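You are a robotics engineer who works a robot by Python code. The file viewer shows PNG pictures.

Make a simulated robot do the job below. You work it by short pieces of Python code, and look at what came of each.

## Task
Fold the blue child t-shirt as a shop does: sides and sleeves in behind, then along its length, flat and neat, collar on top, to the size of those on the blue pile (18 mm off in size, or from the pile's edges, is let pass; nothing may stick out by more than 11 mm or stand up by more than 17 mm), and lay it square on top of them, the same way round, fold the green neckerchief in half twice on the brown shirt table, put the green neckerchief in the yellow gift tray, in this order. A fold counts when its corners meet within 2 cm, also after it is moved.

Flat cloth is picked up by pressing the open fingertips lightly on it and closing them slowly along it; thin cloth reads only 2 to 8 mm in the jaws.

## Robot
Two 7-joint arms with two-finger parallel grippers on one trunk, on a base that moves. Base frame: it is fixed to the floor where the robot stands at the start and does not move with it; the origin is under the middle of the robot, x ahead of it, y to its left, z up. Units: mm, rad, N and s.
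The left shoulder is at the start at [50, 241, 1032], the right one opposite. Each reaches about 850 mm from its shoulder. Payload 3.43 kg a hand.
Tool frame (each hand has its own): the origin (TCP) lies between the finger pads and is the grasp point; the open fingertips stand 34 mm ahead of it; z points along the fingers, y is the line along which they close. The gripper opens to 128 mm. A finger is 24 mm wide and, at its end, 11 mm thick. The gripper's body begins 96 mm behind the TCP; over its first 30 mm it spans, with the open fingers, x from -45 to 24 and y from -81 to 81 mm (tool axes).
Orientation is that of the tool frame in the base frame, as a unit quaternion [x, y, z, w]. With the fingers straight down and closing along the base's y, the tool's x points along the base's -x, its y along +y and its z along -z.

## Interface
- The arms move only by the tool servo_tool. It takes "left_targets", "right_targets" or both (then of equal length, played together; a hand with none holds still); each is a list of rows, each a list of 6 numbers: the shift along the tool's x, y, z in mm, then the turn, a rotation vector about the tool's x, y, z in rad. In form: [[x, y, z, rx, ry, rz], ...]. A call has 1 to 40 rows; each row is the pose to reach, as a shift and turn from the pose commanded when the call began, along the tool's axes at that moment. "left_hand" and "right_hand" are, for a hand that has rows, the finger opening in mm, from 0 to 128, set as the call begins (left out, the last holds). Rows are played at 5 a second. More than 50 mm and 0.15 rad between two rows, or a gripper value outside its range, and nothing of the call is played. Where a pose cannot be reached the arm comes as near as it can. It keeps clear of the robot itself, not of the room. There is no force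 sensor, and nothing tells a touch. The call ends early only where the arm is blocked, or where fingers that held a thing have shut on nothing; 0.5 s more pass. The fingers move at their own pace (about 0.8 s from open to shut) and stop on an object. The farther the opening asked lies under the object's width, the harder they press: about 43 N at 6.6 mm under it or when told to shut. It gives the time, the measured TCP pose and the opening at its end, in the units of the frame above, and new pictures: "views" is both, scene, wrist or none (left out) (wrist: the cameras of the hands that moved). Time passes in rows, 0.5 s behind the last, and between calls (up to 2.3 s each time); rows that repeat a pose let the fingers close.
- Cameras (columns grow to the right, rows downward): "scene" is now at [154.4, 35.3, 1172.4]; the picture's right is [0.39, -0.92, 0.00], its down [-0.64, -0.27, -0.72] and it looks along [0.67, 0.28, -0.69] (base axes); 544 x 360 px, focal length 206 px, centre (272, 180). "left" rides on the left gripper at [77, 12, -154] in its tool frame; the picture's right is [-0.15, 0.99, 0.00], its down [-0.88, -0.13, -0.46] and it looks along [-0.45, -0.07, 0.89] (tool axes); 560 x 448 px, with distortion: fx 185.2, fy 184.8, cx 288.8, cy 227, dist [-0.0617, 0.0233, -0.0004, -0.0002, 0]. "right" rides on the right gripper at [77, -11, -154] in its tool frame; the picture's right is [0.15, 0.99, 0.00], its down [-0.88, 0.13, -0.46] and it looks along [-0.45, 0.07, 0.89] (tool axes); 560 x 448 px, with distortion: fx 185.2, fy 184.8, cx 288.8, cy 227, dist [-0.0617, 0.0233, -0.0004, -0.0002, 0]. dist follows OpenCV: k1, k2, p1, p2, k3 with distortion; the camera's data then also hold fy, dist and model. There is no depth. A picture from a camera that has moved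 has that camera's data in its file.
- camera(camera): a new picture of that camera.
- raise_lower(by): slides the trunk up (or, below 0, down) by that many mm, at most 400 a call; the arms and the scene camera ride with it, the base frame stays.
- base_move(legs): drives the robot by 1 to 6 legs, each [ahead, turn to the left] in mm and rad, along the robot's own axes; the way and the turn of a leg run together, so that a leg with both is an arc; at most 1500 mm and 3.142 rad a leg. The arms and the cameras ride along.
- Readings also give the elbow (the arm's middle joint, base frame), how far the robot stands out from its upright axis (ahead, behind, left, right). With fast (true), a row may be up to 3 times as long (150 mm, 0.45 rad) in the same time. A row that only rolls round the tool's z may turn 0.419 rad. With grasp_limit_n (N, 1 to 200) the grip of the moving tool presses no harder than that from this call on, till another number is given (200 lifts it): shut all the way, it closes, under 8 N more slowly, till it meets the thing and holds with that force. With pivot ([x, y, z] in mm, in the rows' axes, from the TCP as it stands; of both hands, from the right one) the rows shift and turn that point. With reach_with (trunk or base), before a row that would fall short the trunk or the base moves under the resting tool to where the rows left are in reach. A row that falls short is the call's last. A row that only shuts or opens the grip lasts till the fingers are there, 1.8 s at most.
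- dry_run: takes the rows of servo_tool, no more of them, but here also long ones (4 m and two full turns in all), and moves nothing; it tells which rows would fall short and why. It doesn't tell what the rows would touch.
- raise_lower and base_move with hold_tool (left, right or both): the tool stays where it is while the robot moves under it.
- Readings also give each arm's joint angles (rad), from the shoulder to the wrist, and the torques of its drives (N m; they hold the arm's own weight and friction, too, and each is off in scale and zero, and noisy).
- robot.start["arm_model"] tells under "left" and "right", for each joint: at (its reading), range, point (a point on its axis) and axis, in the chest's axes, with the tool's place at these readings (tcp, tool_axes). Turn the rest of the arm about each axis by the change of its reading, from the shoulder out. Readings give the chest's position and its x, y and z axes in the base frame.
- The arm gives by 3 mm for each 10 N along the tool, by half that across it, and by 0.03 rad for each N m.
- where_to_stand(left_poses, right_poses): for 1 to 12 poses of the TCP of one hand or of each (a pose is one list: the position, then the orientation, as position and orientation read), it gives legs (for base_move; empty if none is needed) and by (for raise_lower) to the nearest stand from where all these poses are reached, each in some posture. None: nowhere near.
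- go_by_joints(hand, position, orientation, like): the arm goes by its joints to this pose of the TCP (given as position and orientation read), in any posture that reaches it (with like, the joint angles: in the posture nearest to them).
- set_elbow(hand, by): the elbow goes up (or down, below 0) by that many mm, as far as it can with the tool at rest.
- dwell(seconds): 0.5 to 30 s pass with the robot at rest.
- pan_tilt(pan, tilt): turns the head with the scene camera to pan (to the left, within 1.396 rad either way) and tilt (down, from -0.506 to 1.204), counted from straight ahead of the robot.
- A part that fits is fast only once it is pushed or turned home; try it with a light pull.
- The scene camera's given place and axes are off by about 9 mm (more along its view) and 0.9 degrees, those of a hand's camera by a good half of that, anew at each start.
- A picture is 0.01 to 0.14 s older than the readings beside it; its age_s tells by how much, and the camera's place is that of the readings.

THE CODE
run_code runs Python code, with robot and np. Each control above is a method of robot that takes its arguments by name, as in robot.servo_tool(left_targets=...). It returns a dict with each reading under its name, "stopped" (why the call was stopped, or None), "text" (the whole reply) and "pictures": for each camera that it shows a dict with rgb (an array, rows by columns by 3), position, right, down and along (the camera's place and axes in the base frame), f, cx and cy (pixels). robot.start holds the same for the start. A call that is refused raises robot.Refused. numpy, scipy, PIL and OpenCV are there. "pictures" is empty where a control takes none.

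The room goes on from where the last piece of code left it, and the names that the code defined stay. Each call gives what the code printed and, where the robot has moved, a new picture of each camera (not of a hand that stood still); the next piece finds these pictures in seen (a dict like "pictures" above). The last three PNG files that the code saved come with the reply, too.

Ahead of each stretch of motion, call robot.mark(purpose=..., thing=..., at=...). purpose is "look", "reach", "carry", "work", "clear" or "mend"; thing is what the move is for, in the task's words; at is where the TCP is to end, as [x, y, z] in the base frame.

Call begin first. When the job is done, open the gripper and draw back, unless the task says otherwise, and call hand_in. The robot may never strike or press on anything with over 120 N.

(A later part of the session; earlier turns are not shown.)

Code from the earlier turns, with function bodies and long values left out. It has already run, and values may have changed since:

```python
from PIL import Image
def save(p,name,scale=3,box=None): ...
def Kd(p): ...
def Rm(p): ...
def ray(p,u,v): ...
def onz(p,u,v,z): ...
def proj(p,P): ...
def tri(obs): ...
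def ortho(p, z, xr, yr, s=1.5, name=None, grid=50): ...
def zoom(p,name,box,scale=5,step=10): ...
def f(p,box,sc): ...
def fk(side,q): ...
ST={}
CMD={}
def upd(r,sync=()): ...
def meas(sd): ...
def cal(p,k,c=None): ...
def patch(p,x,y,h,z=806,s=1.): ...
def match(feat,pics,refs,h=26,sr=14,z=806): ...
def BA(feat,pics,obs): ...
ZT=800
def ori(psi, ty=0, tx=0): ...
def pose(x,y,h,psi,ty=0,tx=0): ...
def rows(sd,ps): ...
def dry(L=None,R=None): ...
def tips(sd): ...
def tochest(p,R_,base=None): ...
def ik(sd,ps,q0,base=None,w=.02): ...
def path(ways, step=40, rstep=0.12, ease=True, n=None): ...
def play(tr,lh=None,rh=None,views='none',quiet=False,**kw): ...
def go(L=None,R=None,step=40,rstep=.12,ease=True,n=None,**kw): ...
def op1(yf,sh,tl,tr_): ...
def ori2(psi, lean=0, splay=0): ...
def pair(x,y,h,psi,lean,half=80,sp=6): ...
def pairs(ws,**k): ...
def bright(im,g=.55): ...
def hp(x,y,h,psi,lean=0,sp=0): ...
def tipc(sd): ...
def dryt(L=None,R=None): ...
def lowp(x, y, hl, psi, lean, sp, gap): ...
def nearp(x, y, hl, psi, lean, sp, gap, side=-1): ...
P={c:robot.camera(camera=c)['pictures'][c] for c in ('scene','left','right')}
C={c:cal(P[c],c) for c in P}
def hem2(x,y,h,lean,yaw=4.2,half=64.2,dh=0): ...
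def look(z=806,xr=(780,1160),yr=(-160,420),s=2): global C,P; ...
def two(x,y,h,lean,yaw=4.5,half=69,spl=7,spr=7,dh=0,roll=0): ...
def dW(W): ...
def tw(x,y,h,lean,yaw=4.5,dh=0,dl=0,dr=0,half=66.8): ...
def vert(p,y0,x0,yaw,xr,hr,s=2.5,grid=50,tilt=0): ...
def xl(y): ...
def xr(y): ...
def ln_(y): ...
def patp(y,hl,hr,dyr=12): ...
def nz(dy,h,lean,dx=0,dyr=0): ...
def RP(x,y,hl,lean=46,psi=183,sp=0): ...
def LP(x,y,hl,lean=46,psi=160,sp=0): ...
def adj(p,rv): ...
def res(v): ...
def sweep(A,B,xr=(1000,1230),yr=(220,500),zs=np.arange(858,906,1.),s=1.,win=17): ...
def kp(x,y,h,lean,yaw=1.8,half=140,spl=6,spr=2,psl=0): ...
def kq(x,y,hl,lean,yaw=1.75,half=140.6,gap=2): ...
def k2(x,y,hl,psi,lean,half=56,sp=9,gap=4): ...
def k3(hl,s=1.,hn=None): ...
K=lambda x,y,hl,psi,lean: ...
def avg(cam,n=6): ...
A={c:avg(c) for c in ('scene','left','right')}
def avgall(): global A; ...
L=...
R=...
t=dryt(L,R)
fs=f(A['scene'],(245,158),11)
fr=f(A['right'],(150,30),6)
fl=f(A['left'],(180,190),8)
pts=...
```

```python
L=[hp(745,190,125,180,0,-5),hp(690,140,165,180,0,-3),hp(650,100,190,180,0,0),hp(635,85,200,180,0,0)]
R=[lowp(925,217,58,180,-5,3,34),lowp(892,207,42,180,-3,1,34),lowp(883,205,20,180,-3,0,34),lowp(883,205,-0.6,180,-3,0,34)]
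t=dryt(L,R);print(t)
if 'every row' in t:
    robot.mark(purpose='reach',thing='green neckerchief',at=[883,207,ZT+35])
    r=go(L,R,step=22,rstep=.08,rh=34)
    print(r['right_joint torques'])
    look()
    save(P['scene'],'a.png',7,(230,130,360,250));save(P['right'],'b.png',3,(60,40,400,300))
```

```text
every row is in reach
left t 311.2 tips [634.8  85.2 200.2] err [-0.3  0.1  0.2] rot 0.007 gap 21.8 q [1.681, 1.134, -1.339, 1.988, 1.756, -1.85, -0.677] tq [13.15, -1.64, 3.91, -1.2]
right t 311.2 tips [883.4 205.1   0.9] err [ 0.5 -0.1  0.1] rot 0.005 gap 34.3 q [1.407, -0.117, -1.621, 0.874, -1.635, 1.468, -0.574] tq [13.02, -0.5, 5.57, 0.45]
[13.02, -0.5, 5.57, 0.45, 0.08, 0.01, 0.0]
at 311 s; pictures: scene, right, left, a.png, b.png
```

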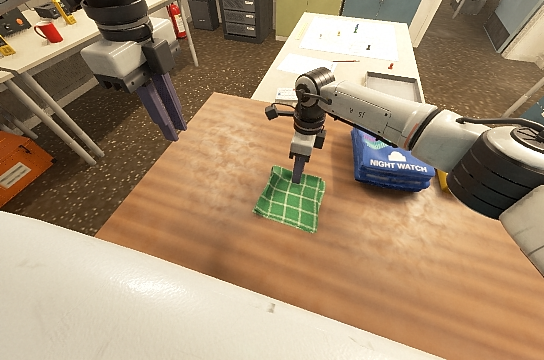

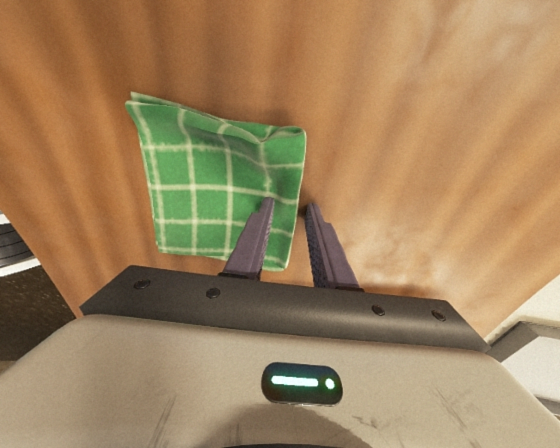

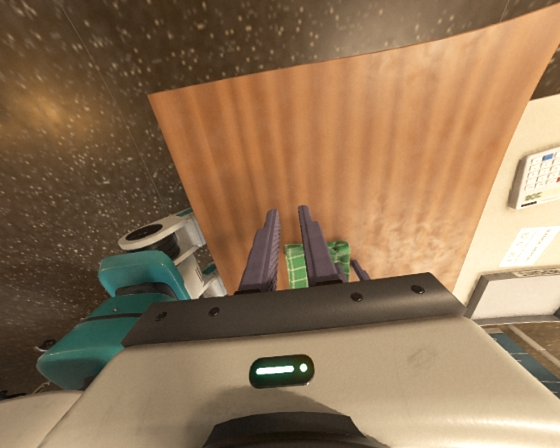

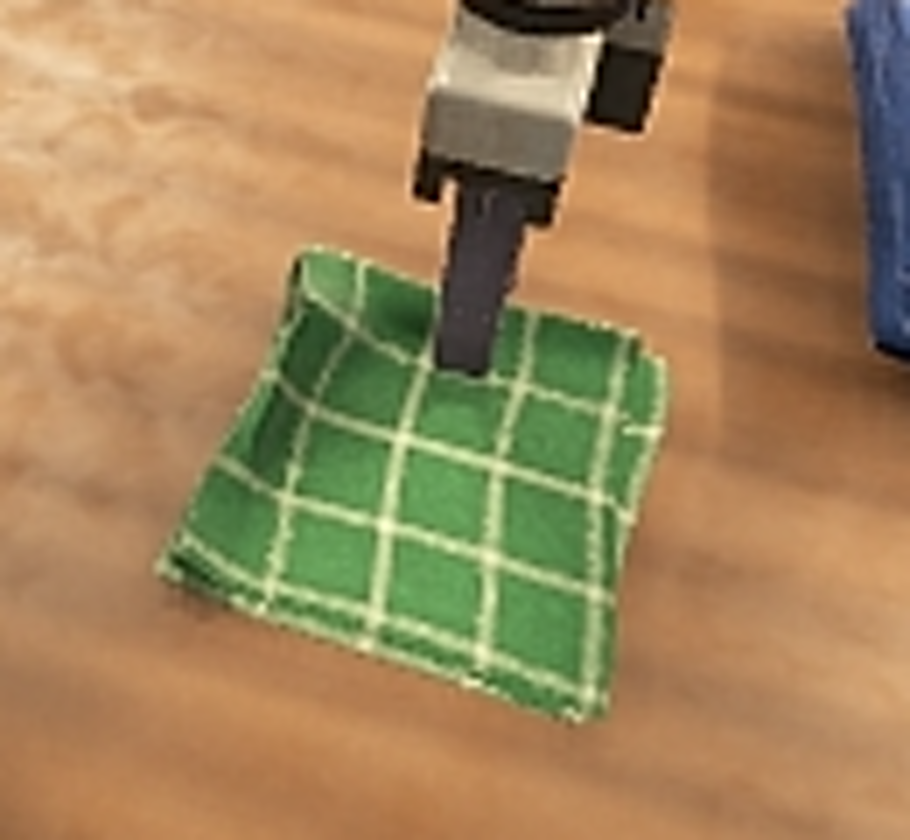

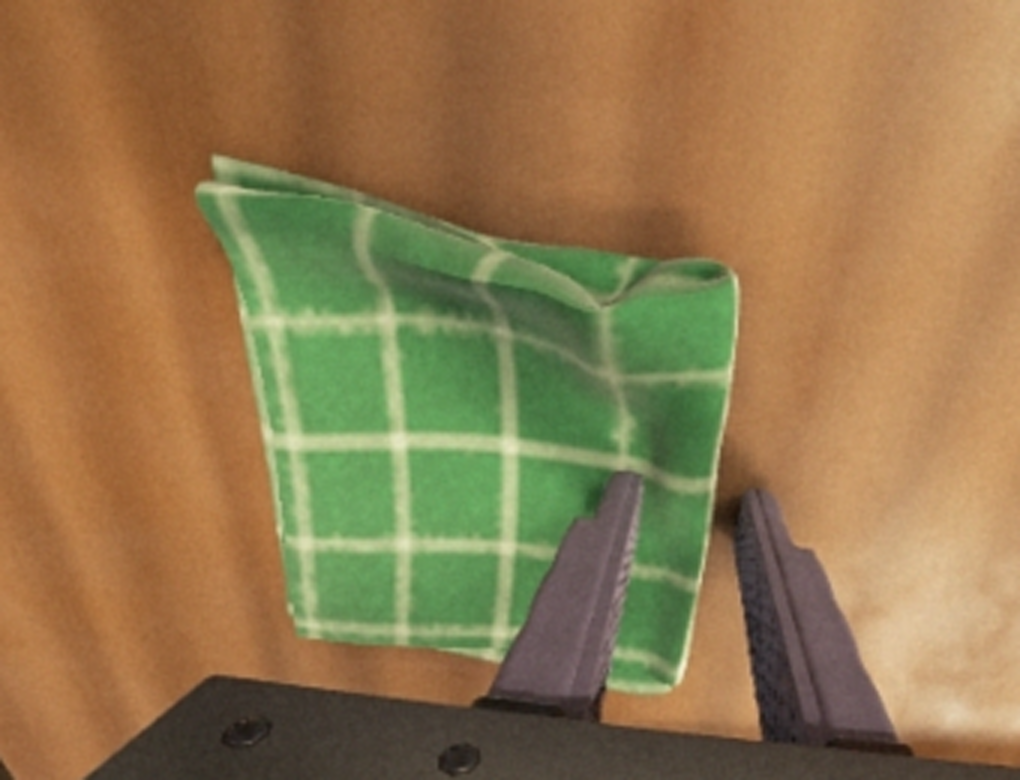

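```python
robot.mark(purpose='reach',thing='green neckerchief',at=[883,192,ZT+35])
r=play({'right':[lowp(883,200,-0.5,180,-3,0,24),lowp(883,195,-0.4,180,-3,0,14),lowp(883,195,-0.4,180,-3,0,14)]},rh=14,grasp_limit_n=7.5)
look()
save(P['right'],'b.png',3,(60,40,400,300));save(P['scene'],'a.png',7,(230,130,360,250))
```

```text
right t 312.3 tips [883.7 194.7   1.1] err [ 0.7 -0.3  0.6] rot 0.004 gap 21.1 q [1.407, -0.094, -1.623, 0.937, -1.635, 1.471, -0.531] tq [12.35, -0.85, 5.61, -0.02]
at 312 s; pictures: scene, right, b.png, a.png
```

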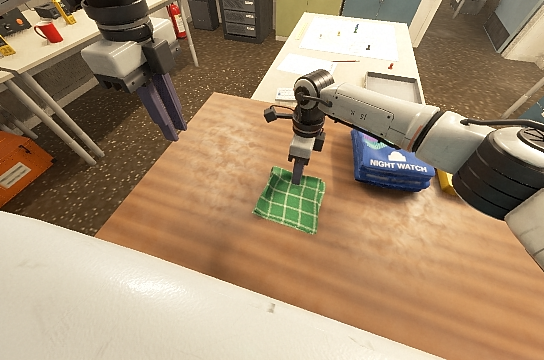

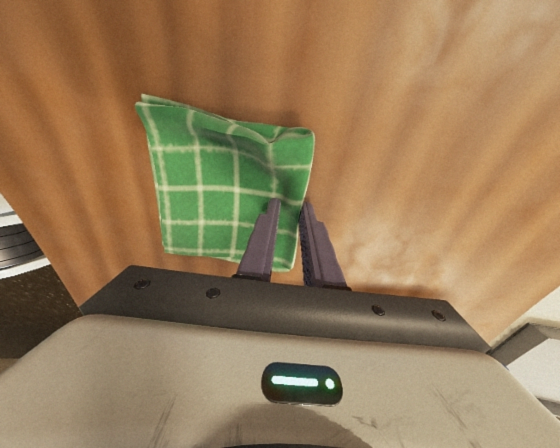

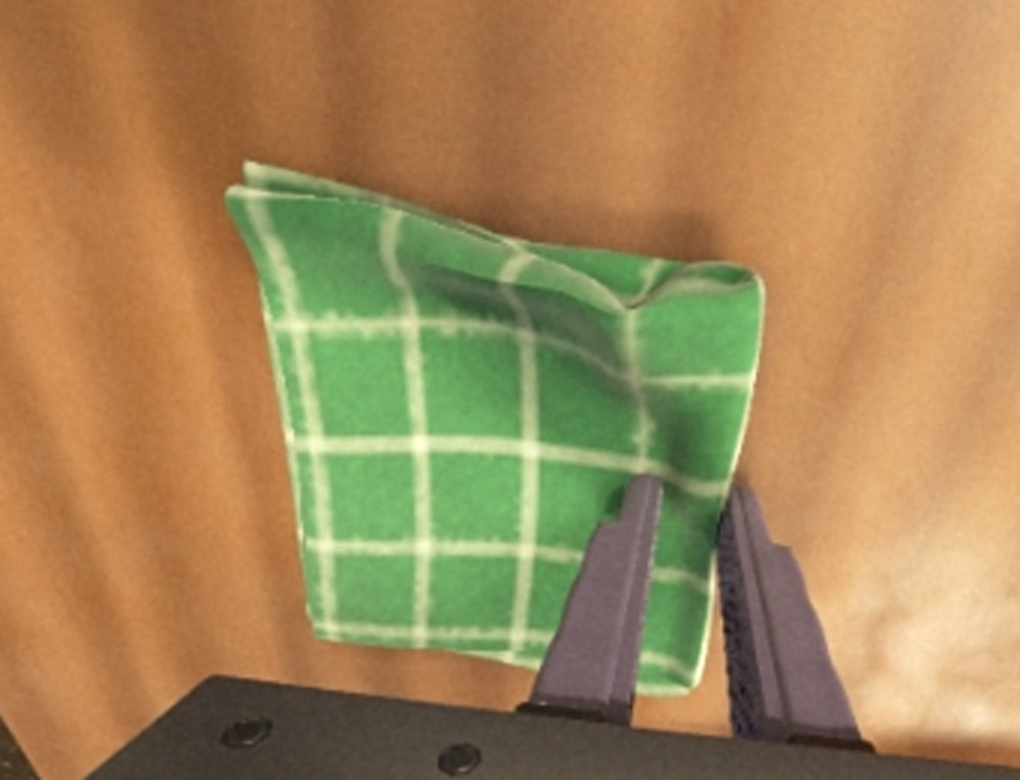

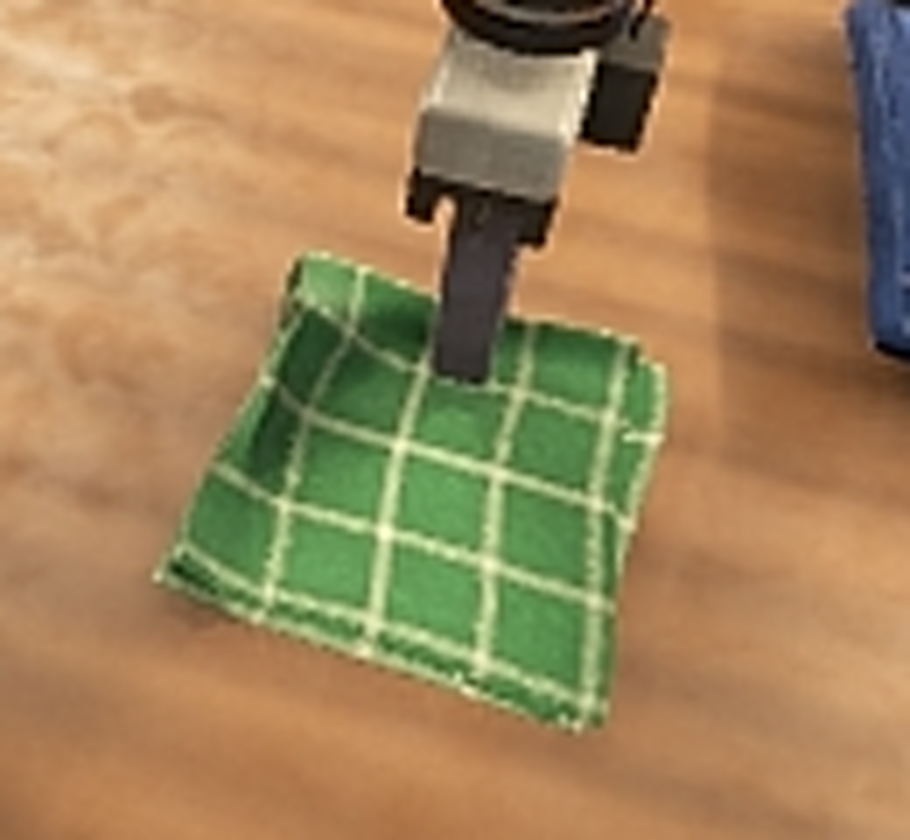

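```python
r=play({'right':[lowp(883,y,-0.4,180,-3,0,g) for y,g in ((194.5,14),(193,12),(191.5,10),(190,8),(188.5,6),(187.5,4),(187.5,4),(187.5,4))]},rh=0,grasp_limit_n=7.5)
avgall()
save(A['right'],'b.png',3,(60,40,400,300));save(A['scene'],'a.png',7,(230,130,360,250));save(A['left'],'c.png',8,(270,225,390,300))
```

```text
right t 314.9 tips [883.1 188.7   2. ] err [0.1 1.2 1.8] rot 0.006 gap 7.8 q [1.407, -0.08, -1.625, 0.977, -1.637, 1.473, -0.503] tq [11.17, -0.48, 5.12, 1.08]
at 315 s; pictures: scene, right, b.png, a.png, c.png
```

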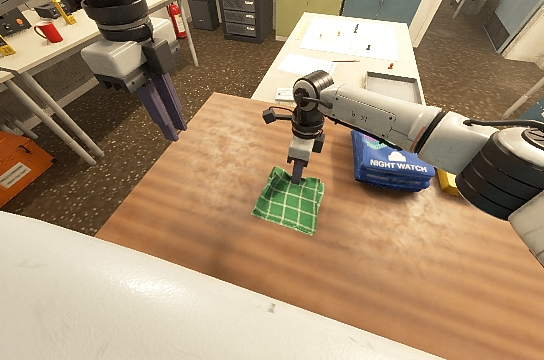

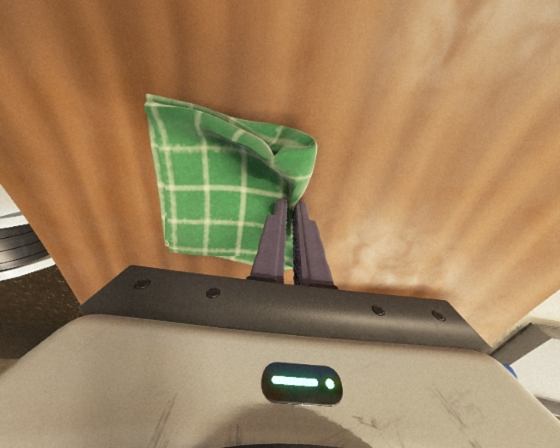

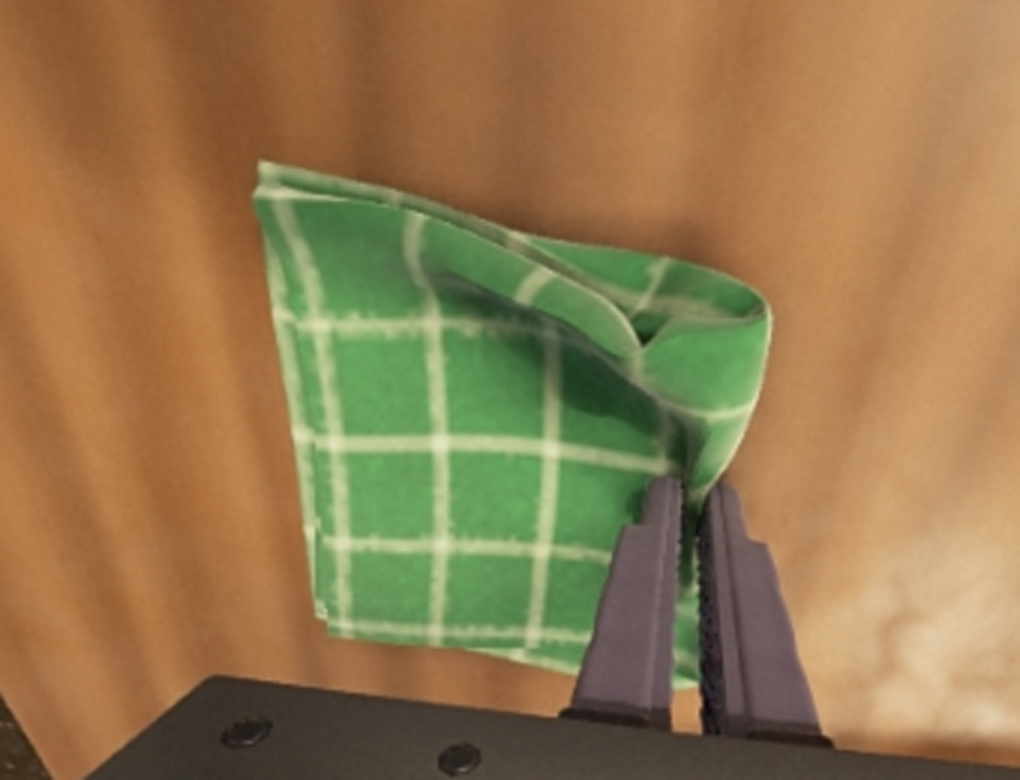

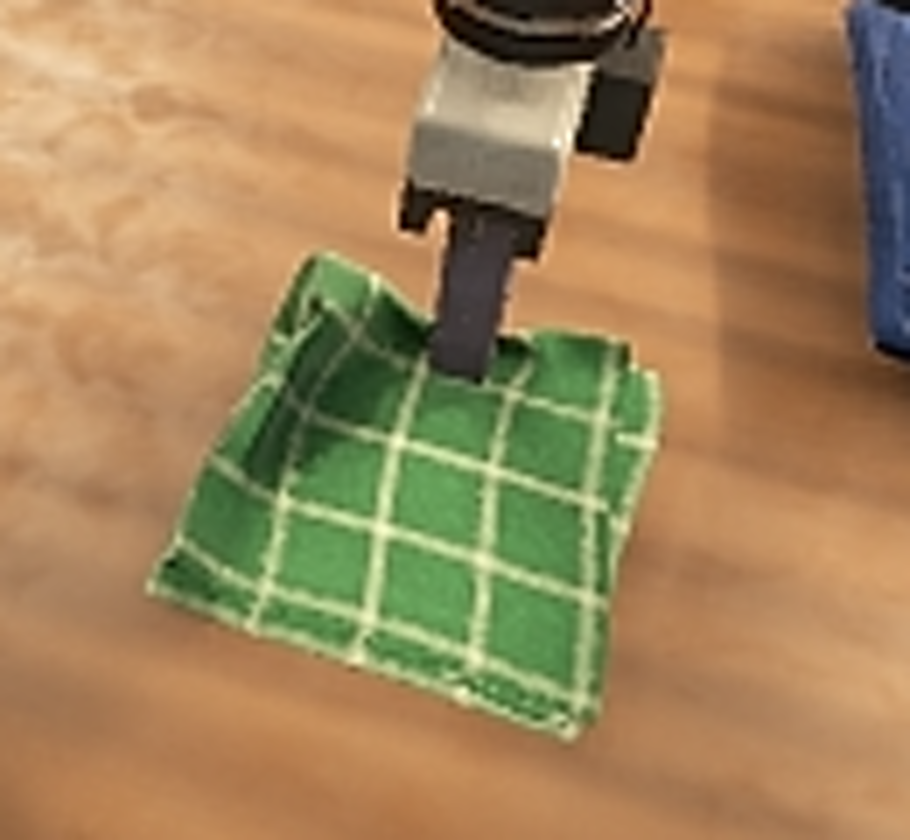

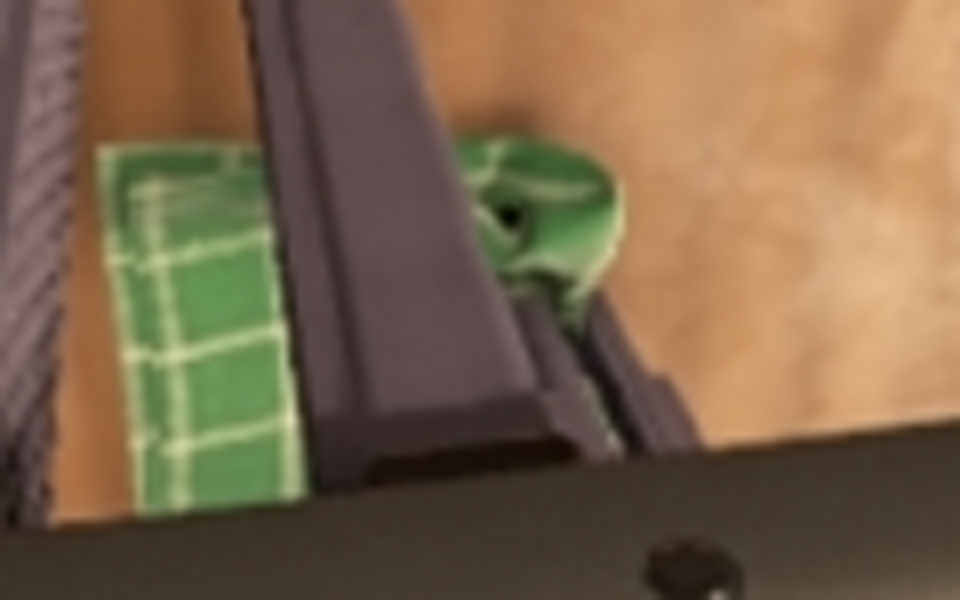

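```python
robot.mark(purpose='carry',thing='green neckerchief',at=[883,176,ZT+104])
r=play({'right':[lowp(883,187.5,2,180,-3,0,4),lowp(883,187,6,180,-3,0,4),lowp(883,186,16,180,-3,0,4),lowp(883,183,32,180,-3,0,4),lowp(883,178,50,180,-3,0,4),lowp(883,174,64,180,-3,0,4),lowp(883,172,70,180,-3,0,4)]},rh=0,grasp_limit_n=20)
avgall()
save(A['right'],'b.png',4,(150,80,380,300));save(A['scene'],'a.png',7,(230,130,360,250));save(A['left'],'c.png',8,(270,225,390,300))
```

```text
right t 316.9 tips [883.4 172.7  70.2] err [ 0.4  0.7 -0.4] rot 0.006 gap 2.3 q [1.517, -0.028, -1.562, 1.131, -1.574, 1.578, -0.408] tq [13.35, -0.51, 7.44, 0.21]
at 317 s; pictures: scene, right, b.png, a.png, c.png
```

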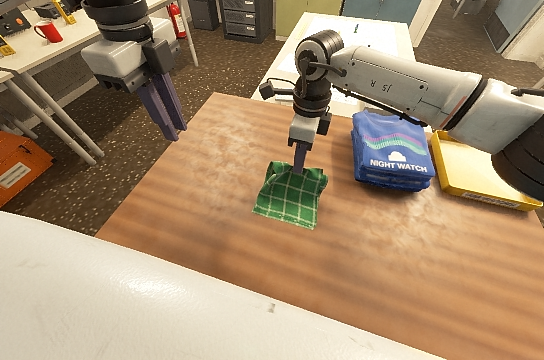

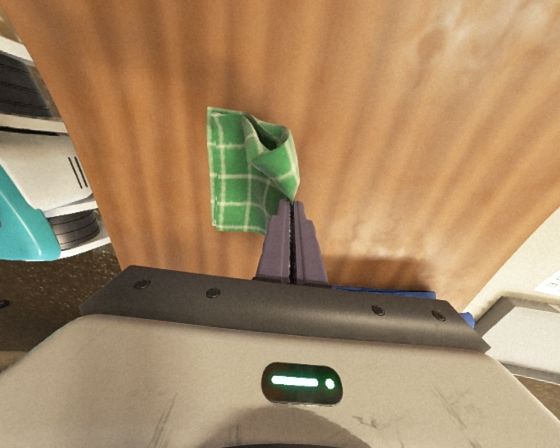

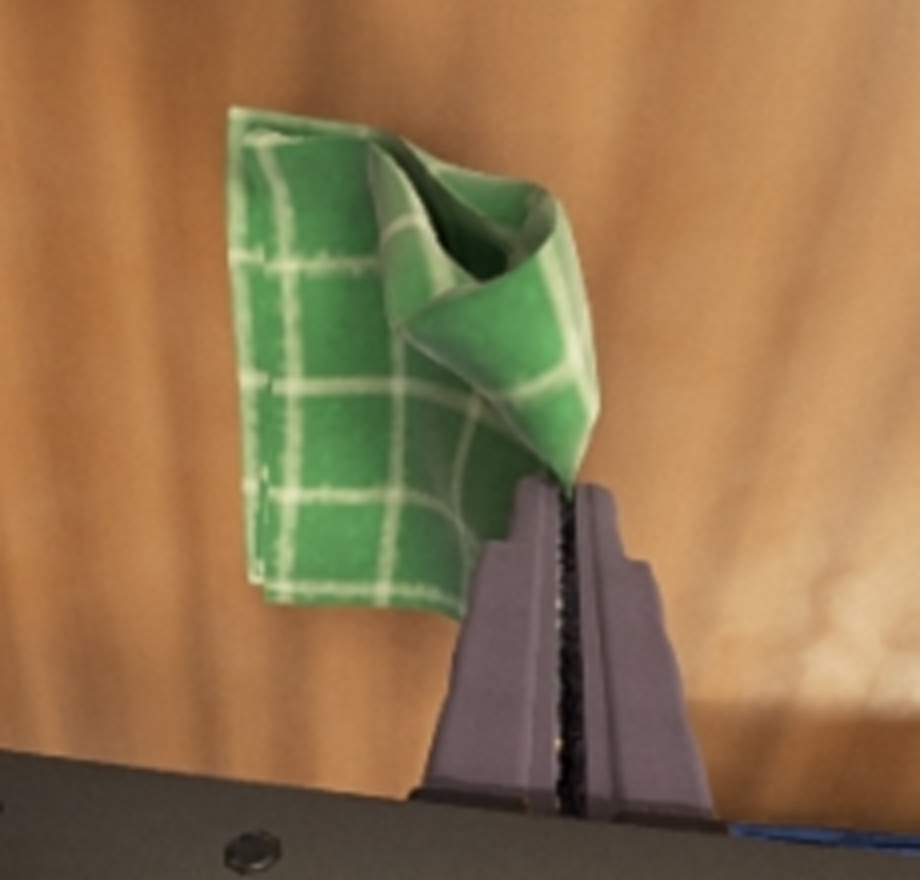

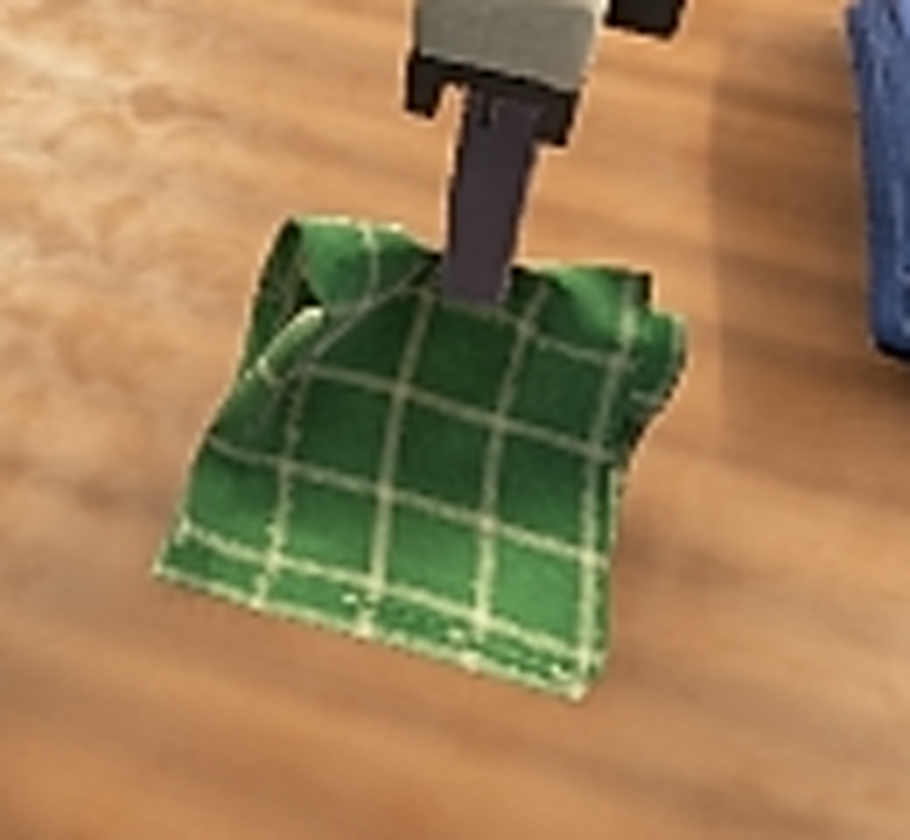

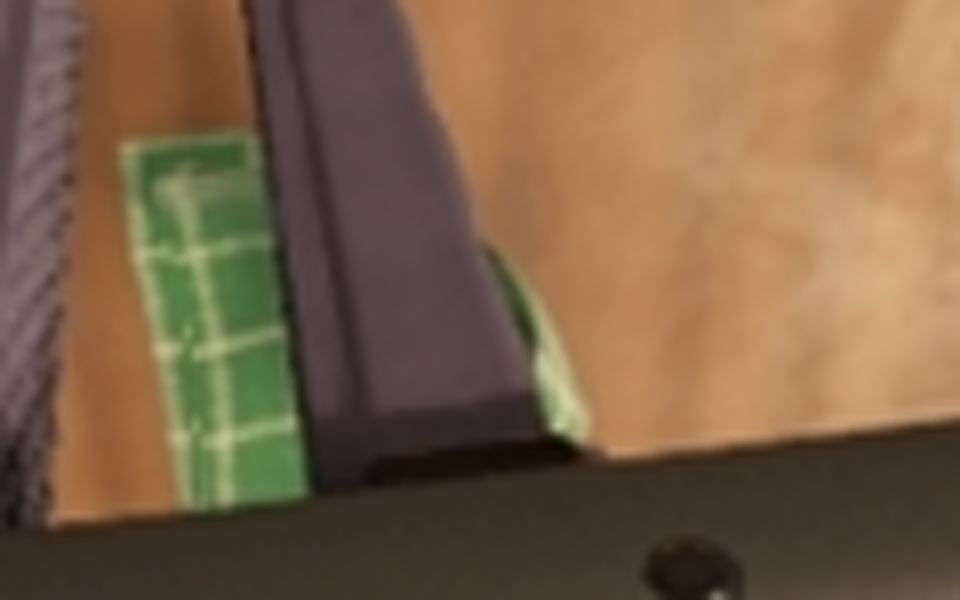

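```python
a=ortho(A['right'],803,(770,1000),(10,170),4)
b=ortho(A['scene'],803,(770,1000),(10,170),4)
Image.fromarray(np.hstack([a,b])).save('a.png')
save(A['right'],'b.png',8,(195,95,285,240))
ortho(A['scene'],803,(1200,1600),(200,600),2.2,'c.png')
```

```text
at 317 s; pictures: a.png, b.png, c.png
```

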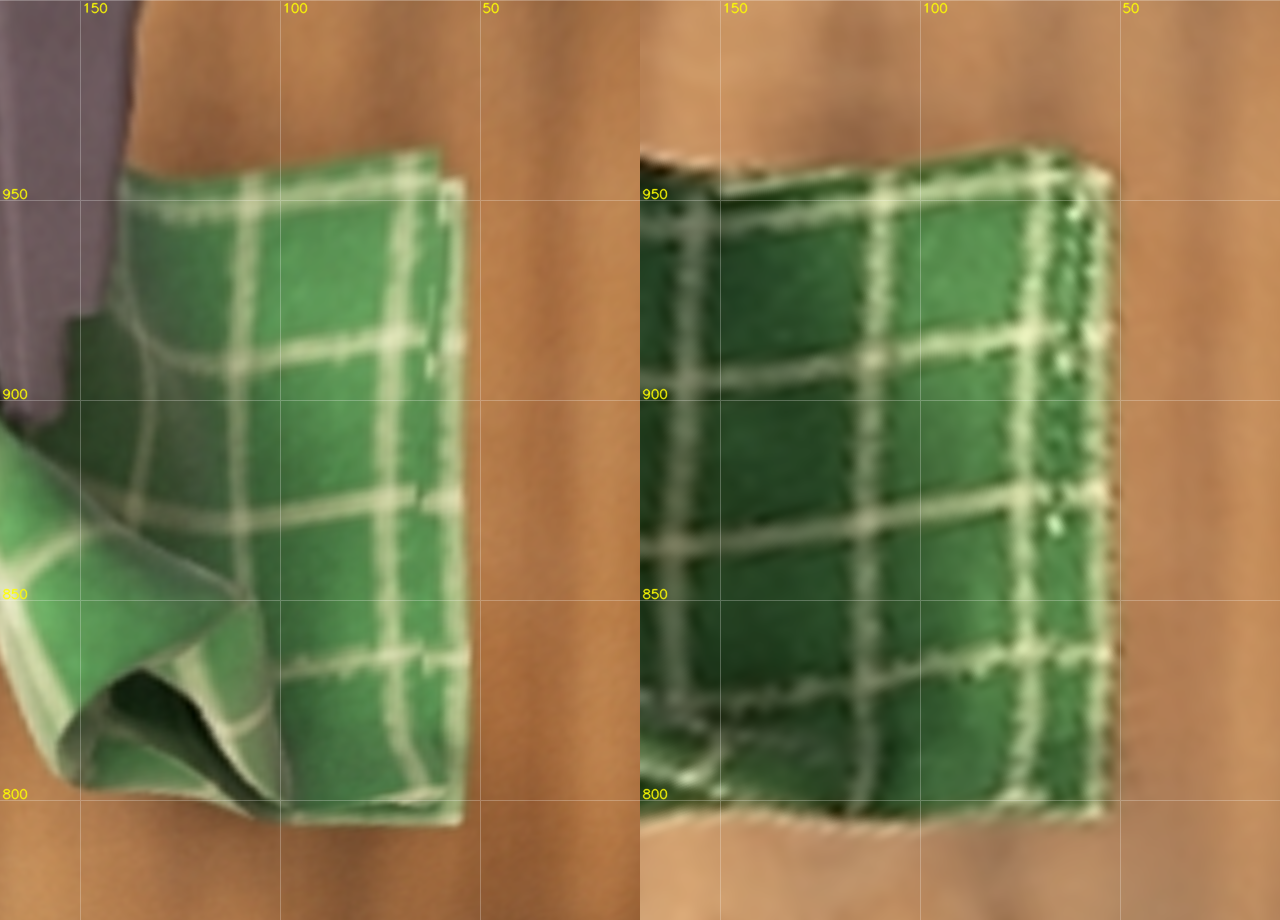

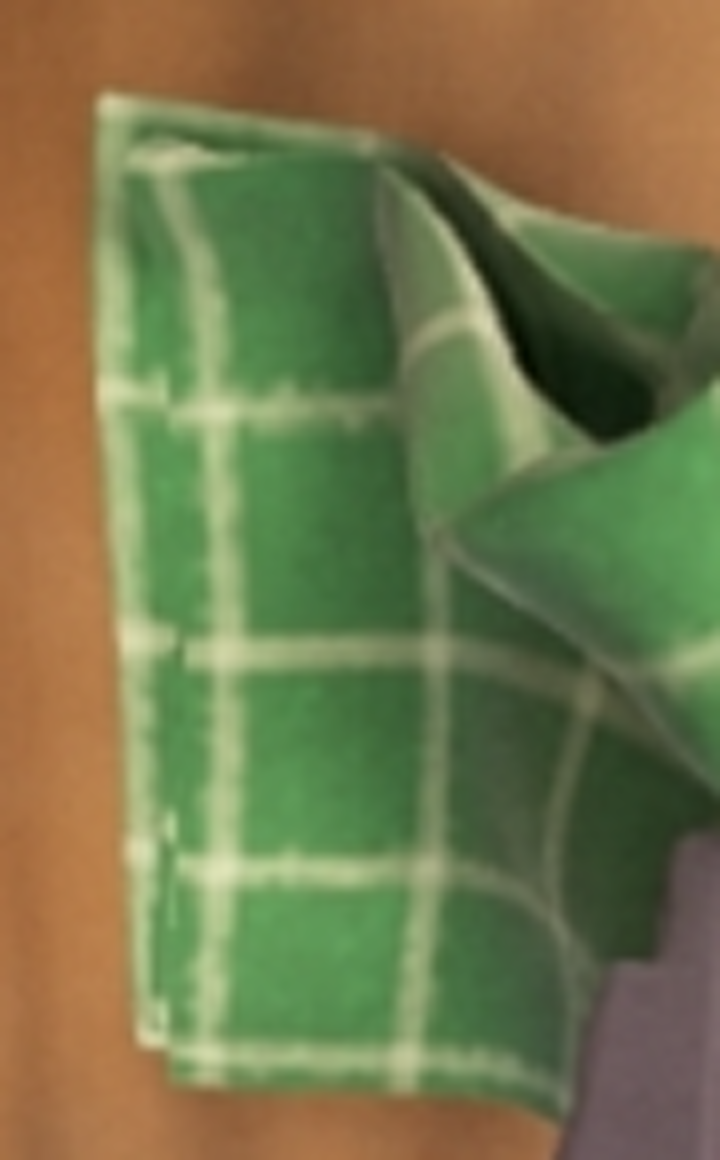

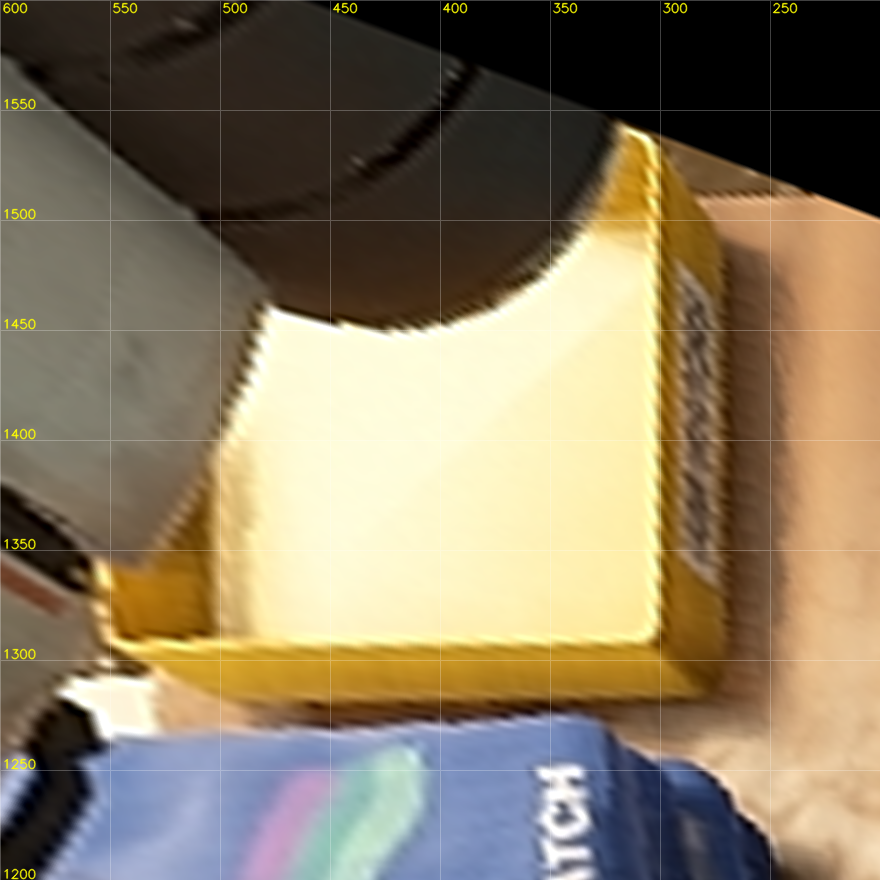

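```python
R1=[hp(884,150,125,180,-2),hp(895,135,185,176,0),hp(950,135,240,150,0),hp(1050,160,272,112,0),hp(1160,215,278,72,0),hp(1265,290,268,34,-5),hp(1345,375,240,8,-20),hp(1388,450,200,0,-36)]
R2=[hp(1390,478,150,0,-44),hp(1390,470,125,0,-44),hp(1390,400,80,0,-38),hp(1390,325,12,0,-32)]
t=dryt(None,R1+R2);print(t)
if 'every row' in t:
    robot.mark(purpose='carry',thing='green neckerchief',at=[1388,430,ZT+228])
    r=go(None,R1,step=34,rstep=.13)
    print(ST['right_elbow'])
    avgall()
    save(A['right'],'b.png',2);save(A['scene'],'a.png',5,(370,20,544,230))
```

```text
every row is in reach
right t 323.7 tips [1389.   448.6  201.3] err [ 0.8 -1.6  1.2] rot 0.009 gap 2.3 q [1.693, 0.682, -1.63, 0.656, -1.513, 1.021, 1.538] tq [14.31, -0.66, 5.43, -0.04]
[1359.0, -10.0, 1192.0]
at 325 s; pictures: scene, right, b.png, a.png
```

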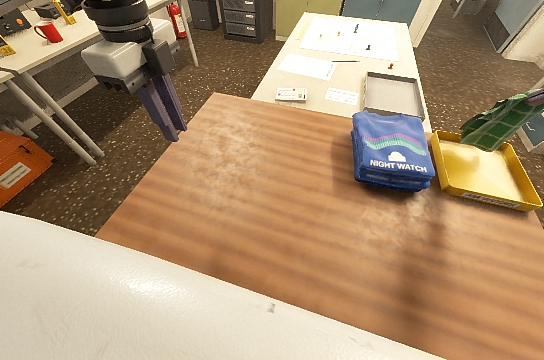

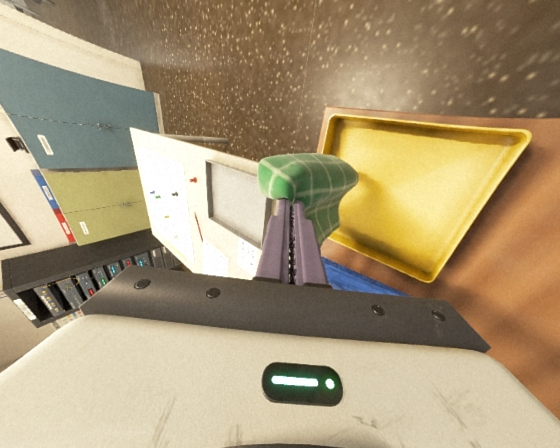

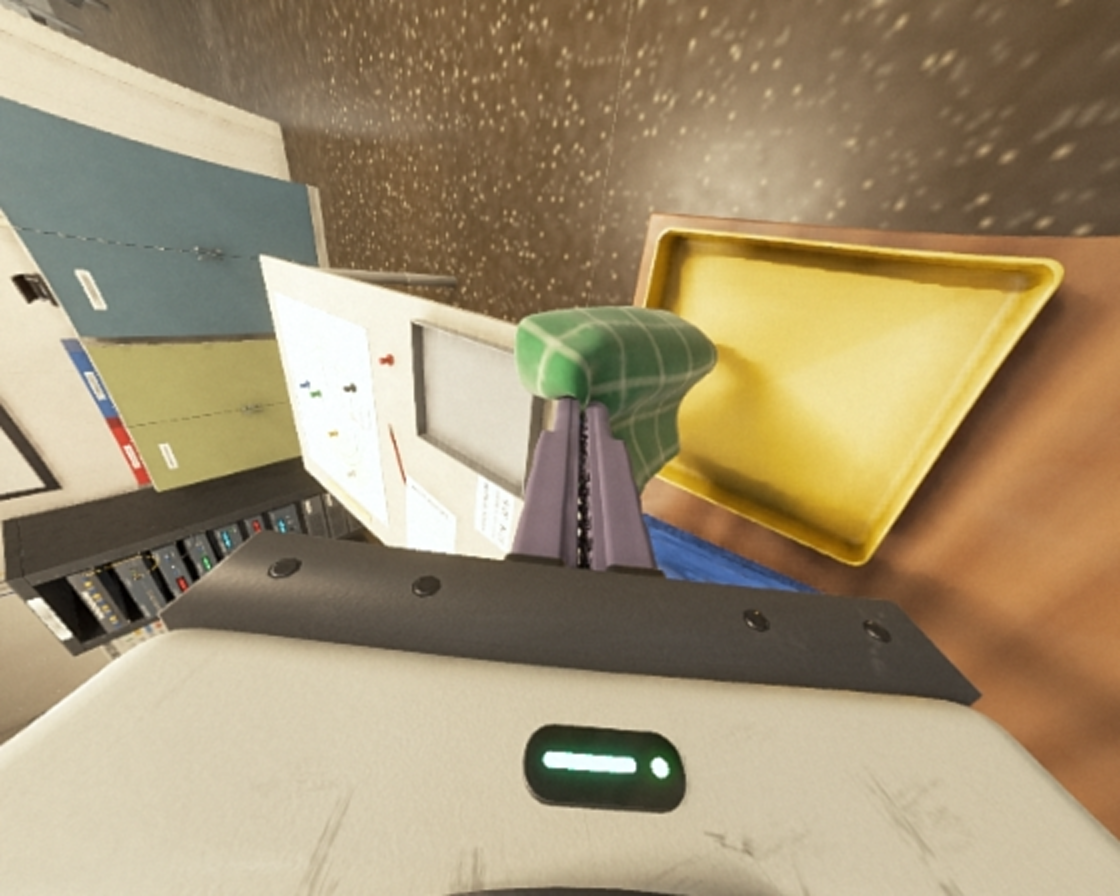

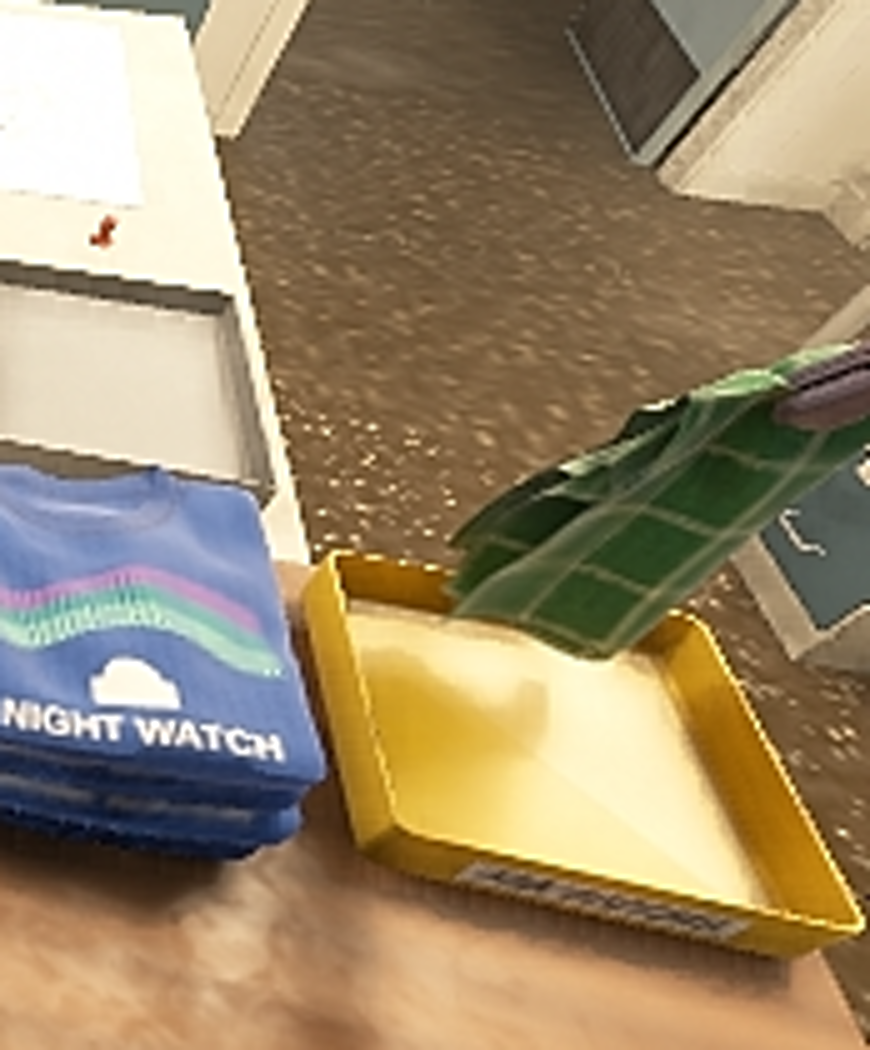

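```python
print(tips('right'),ST['right_finger_gap'],ST['t'])
avgall()
save(A['right'],'b.png',8,(245,135,375,260));save(A['scene'],'a.png',10,(445,80,544,170))
ortho(A['right'],803,(1240,1560),(230,560),3,'c.png')
```

```text
[1388.9938  448.5582  201.321 ] 2.3 323.7
at 325 s; pictures: b.png, a.png, c.png
```

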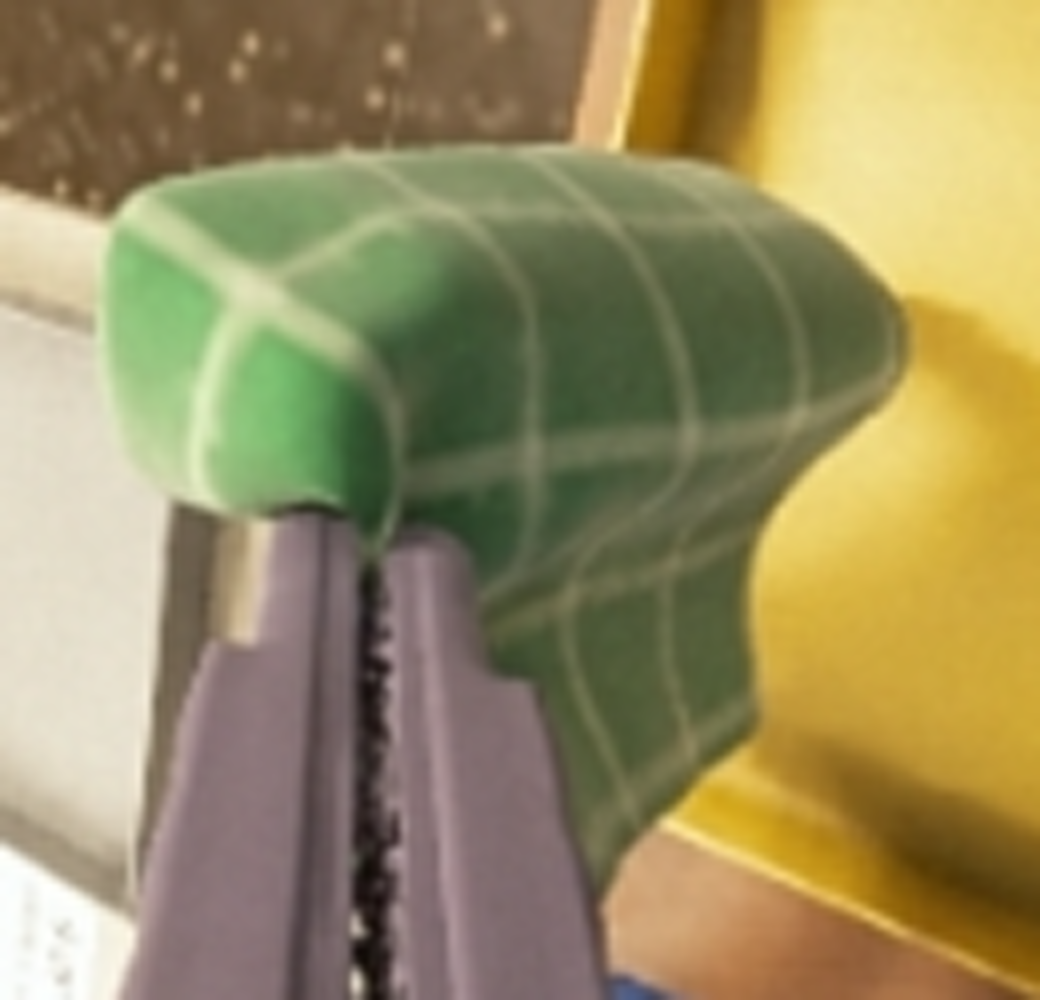

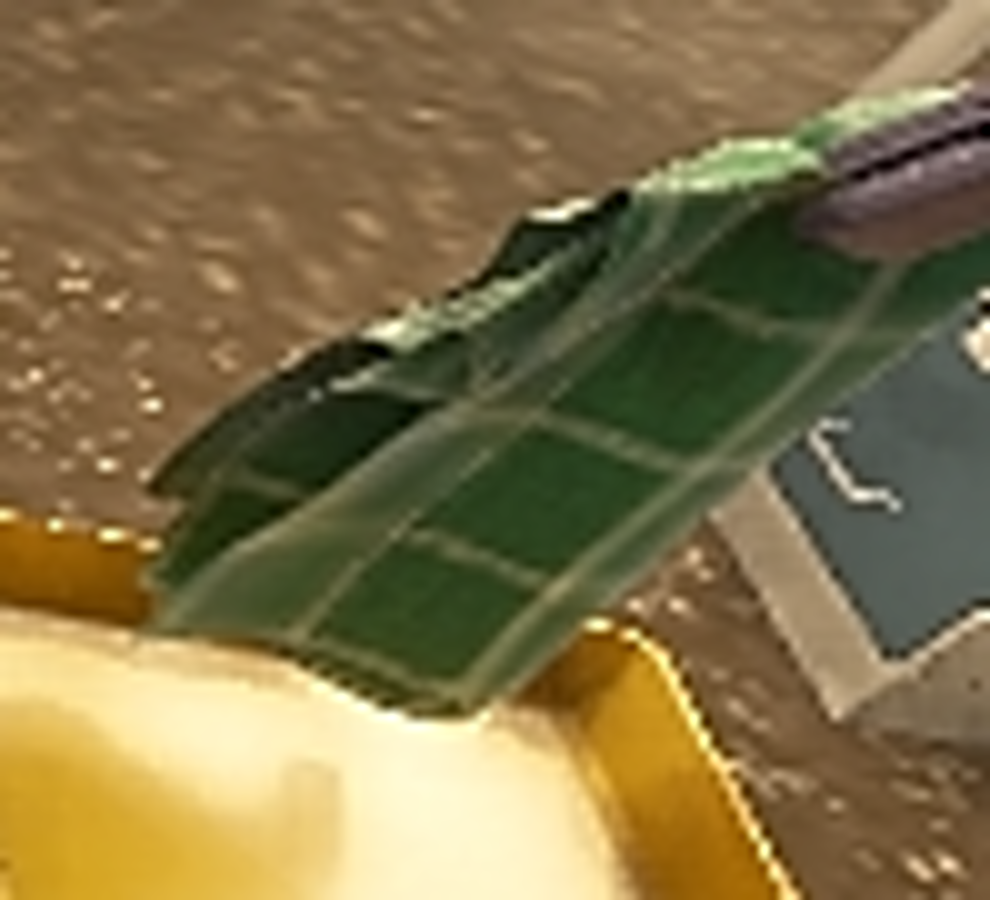

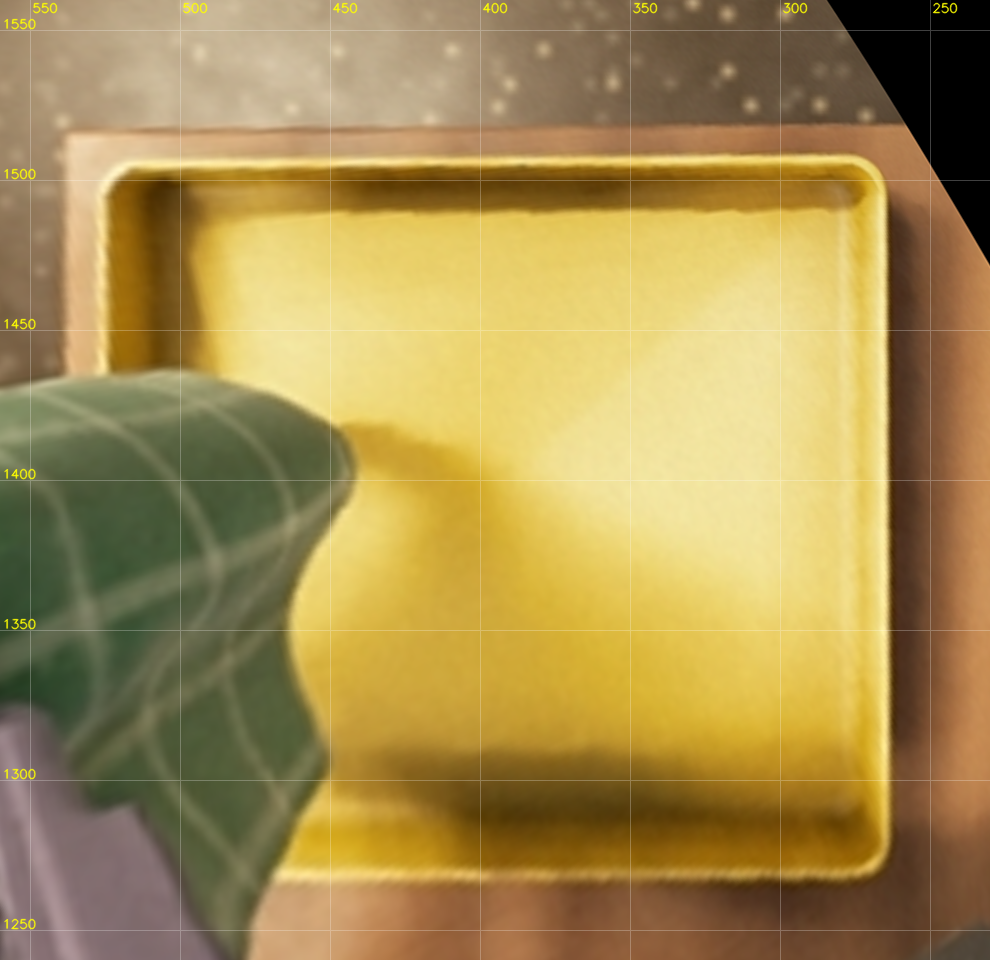

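```python
fs=f(A['scene'],(445,80),10);fr=f(A['right'],(245,135),8)
pts={'A bot':[fs(463,700),fr(893,378)],'A r3':[fs(545,585),fr(803,415)],'A r2':[fs(682,465),fr(688,435)],'A r1':[fs(838,332),fr(533,457)],
'B bot':[fs(297,642),fr(752,533)],'B r3':[fs(412,530),fr(668,565)],'B r2':[fs(530,415),fr(572,595)],'left bot':[fs(140,632),fr(752,735)]}
for k,v in pts.items():
    X,e=tri(v);print(k,X.round(1),np.abs(e).max())
print(A['right']['position'])
ortho(A['right'],836,(1240,1560),(230,560),3,'c.png')
save(A['left'],'b.png',2)
```

```text
A bot [1409.1  430.   854.1] 0.1
A r3 [1403.7  435.5  890.6] 1.4
A r2 [1404.6  439.6  930.8] 1.0
A r1 [1406.1  444.3  971.1] 0.1
B bot [1370.5  448.4  851.5] 1.0
B r3 [1371.   450.1  893. ] 0.4
B r2 [1372.1  452.5  930.6] 0.3
left bot [1325.5  436.5  851.8] 0.3
[1462.6854  349.4347 1155.4377]
at 325 s; pictures: c.png, b.png
```

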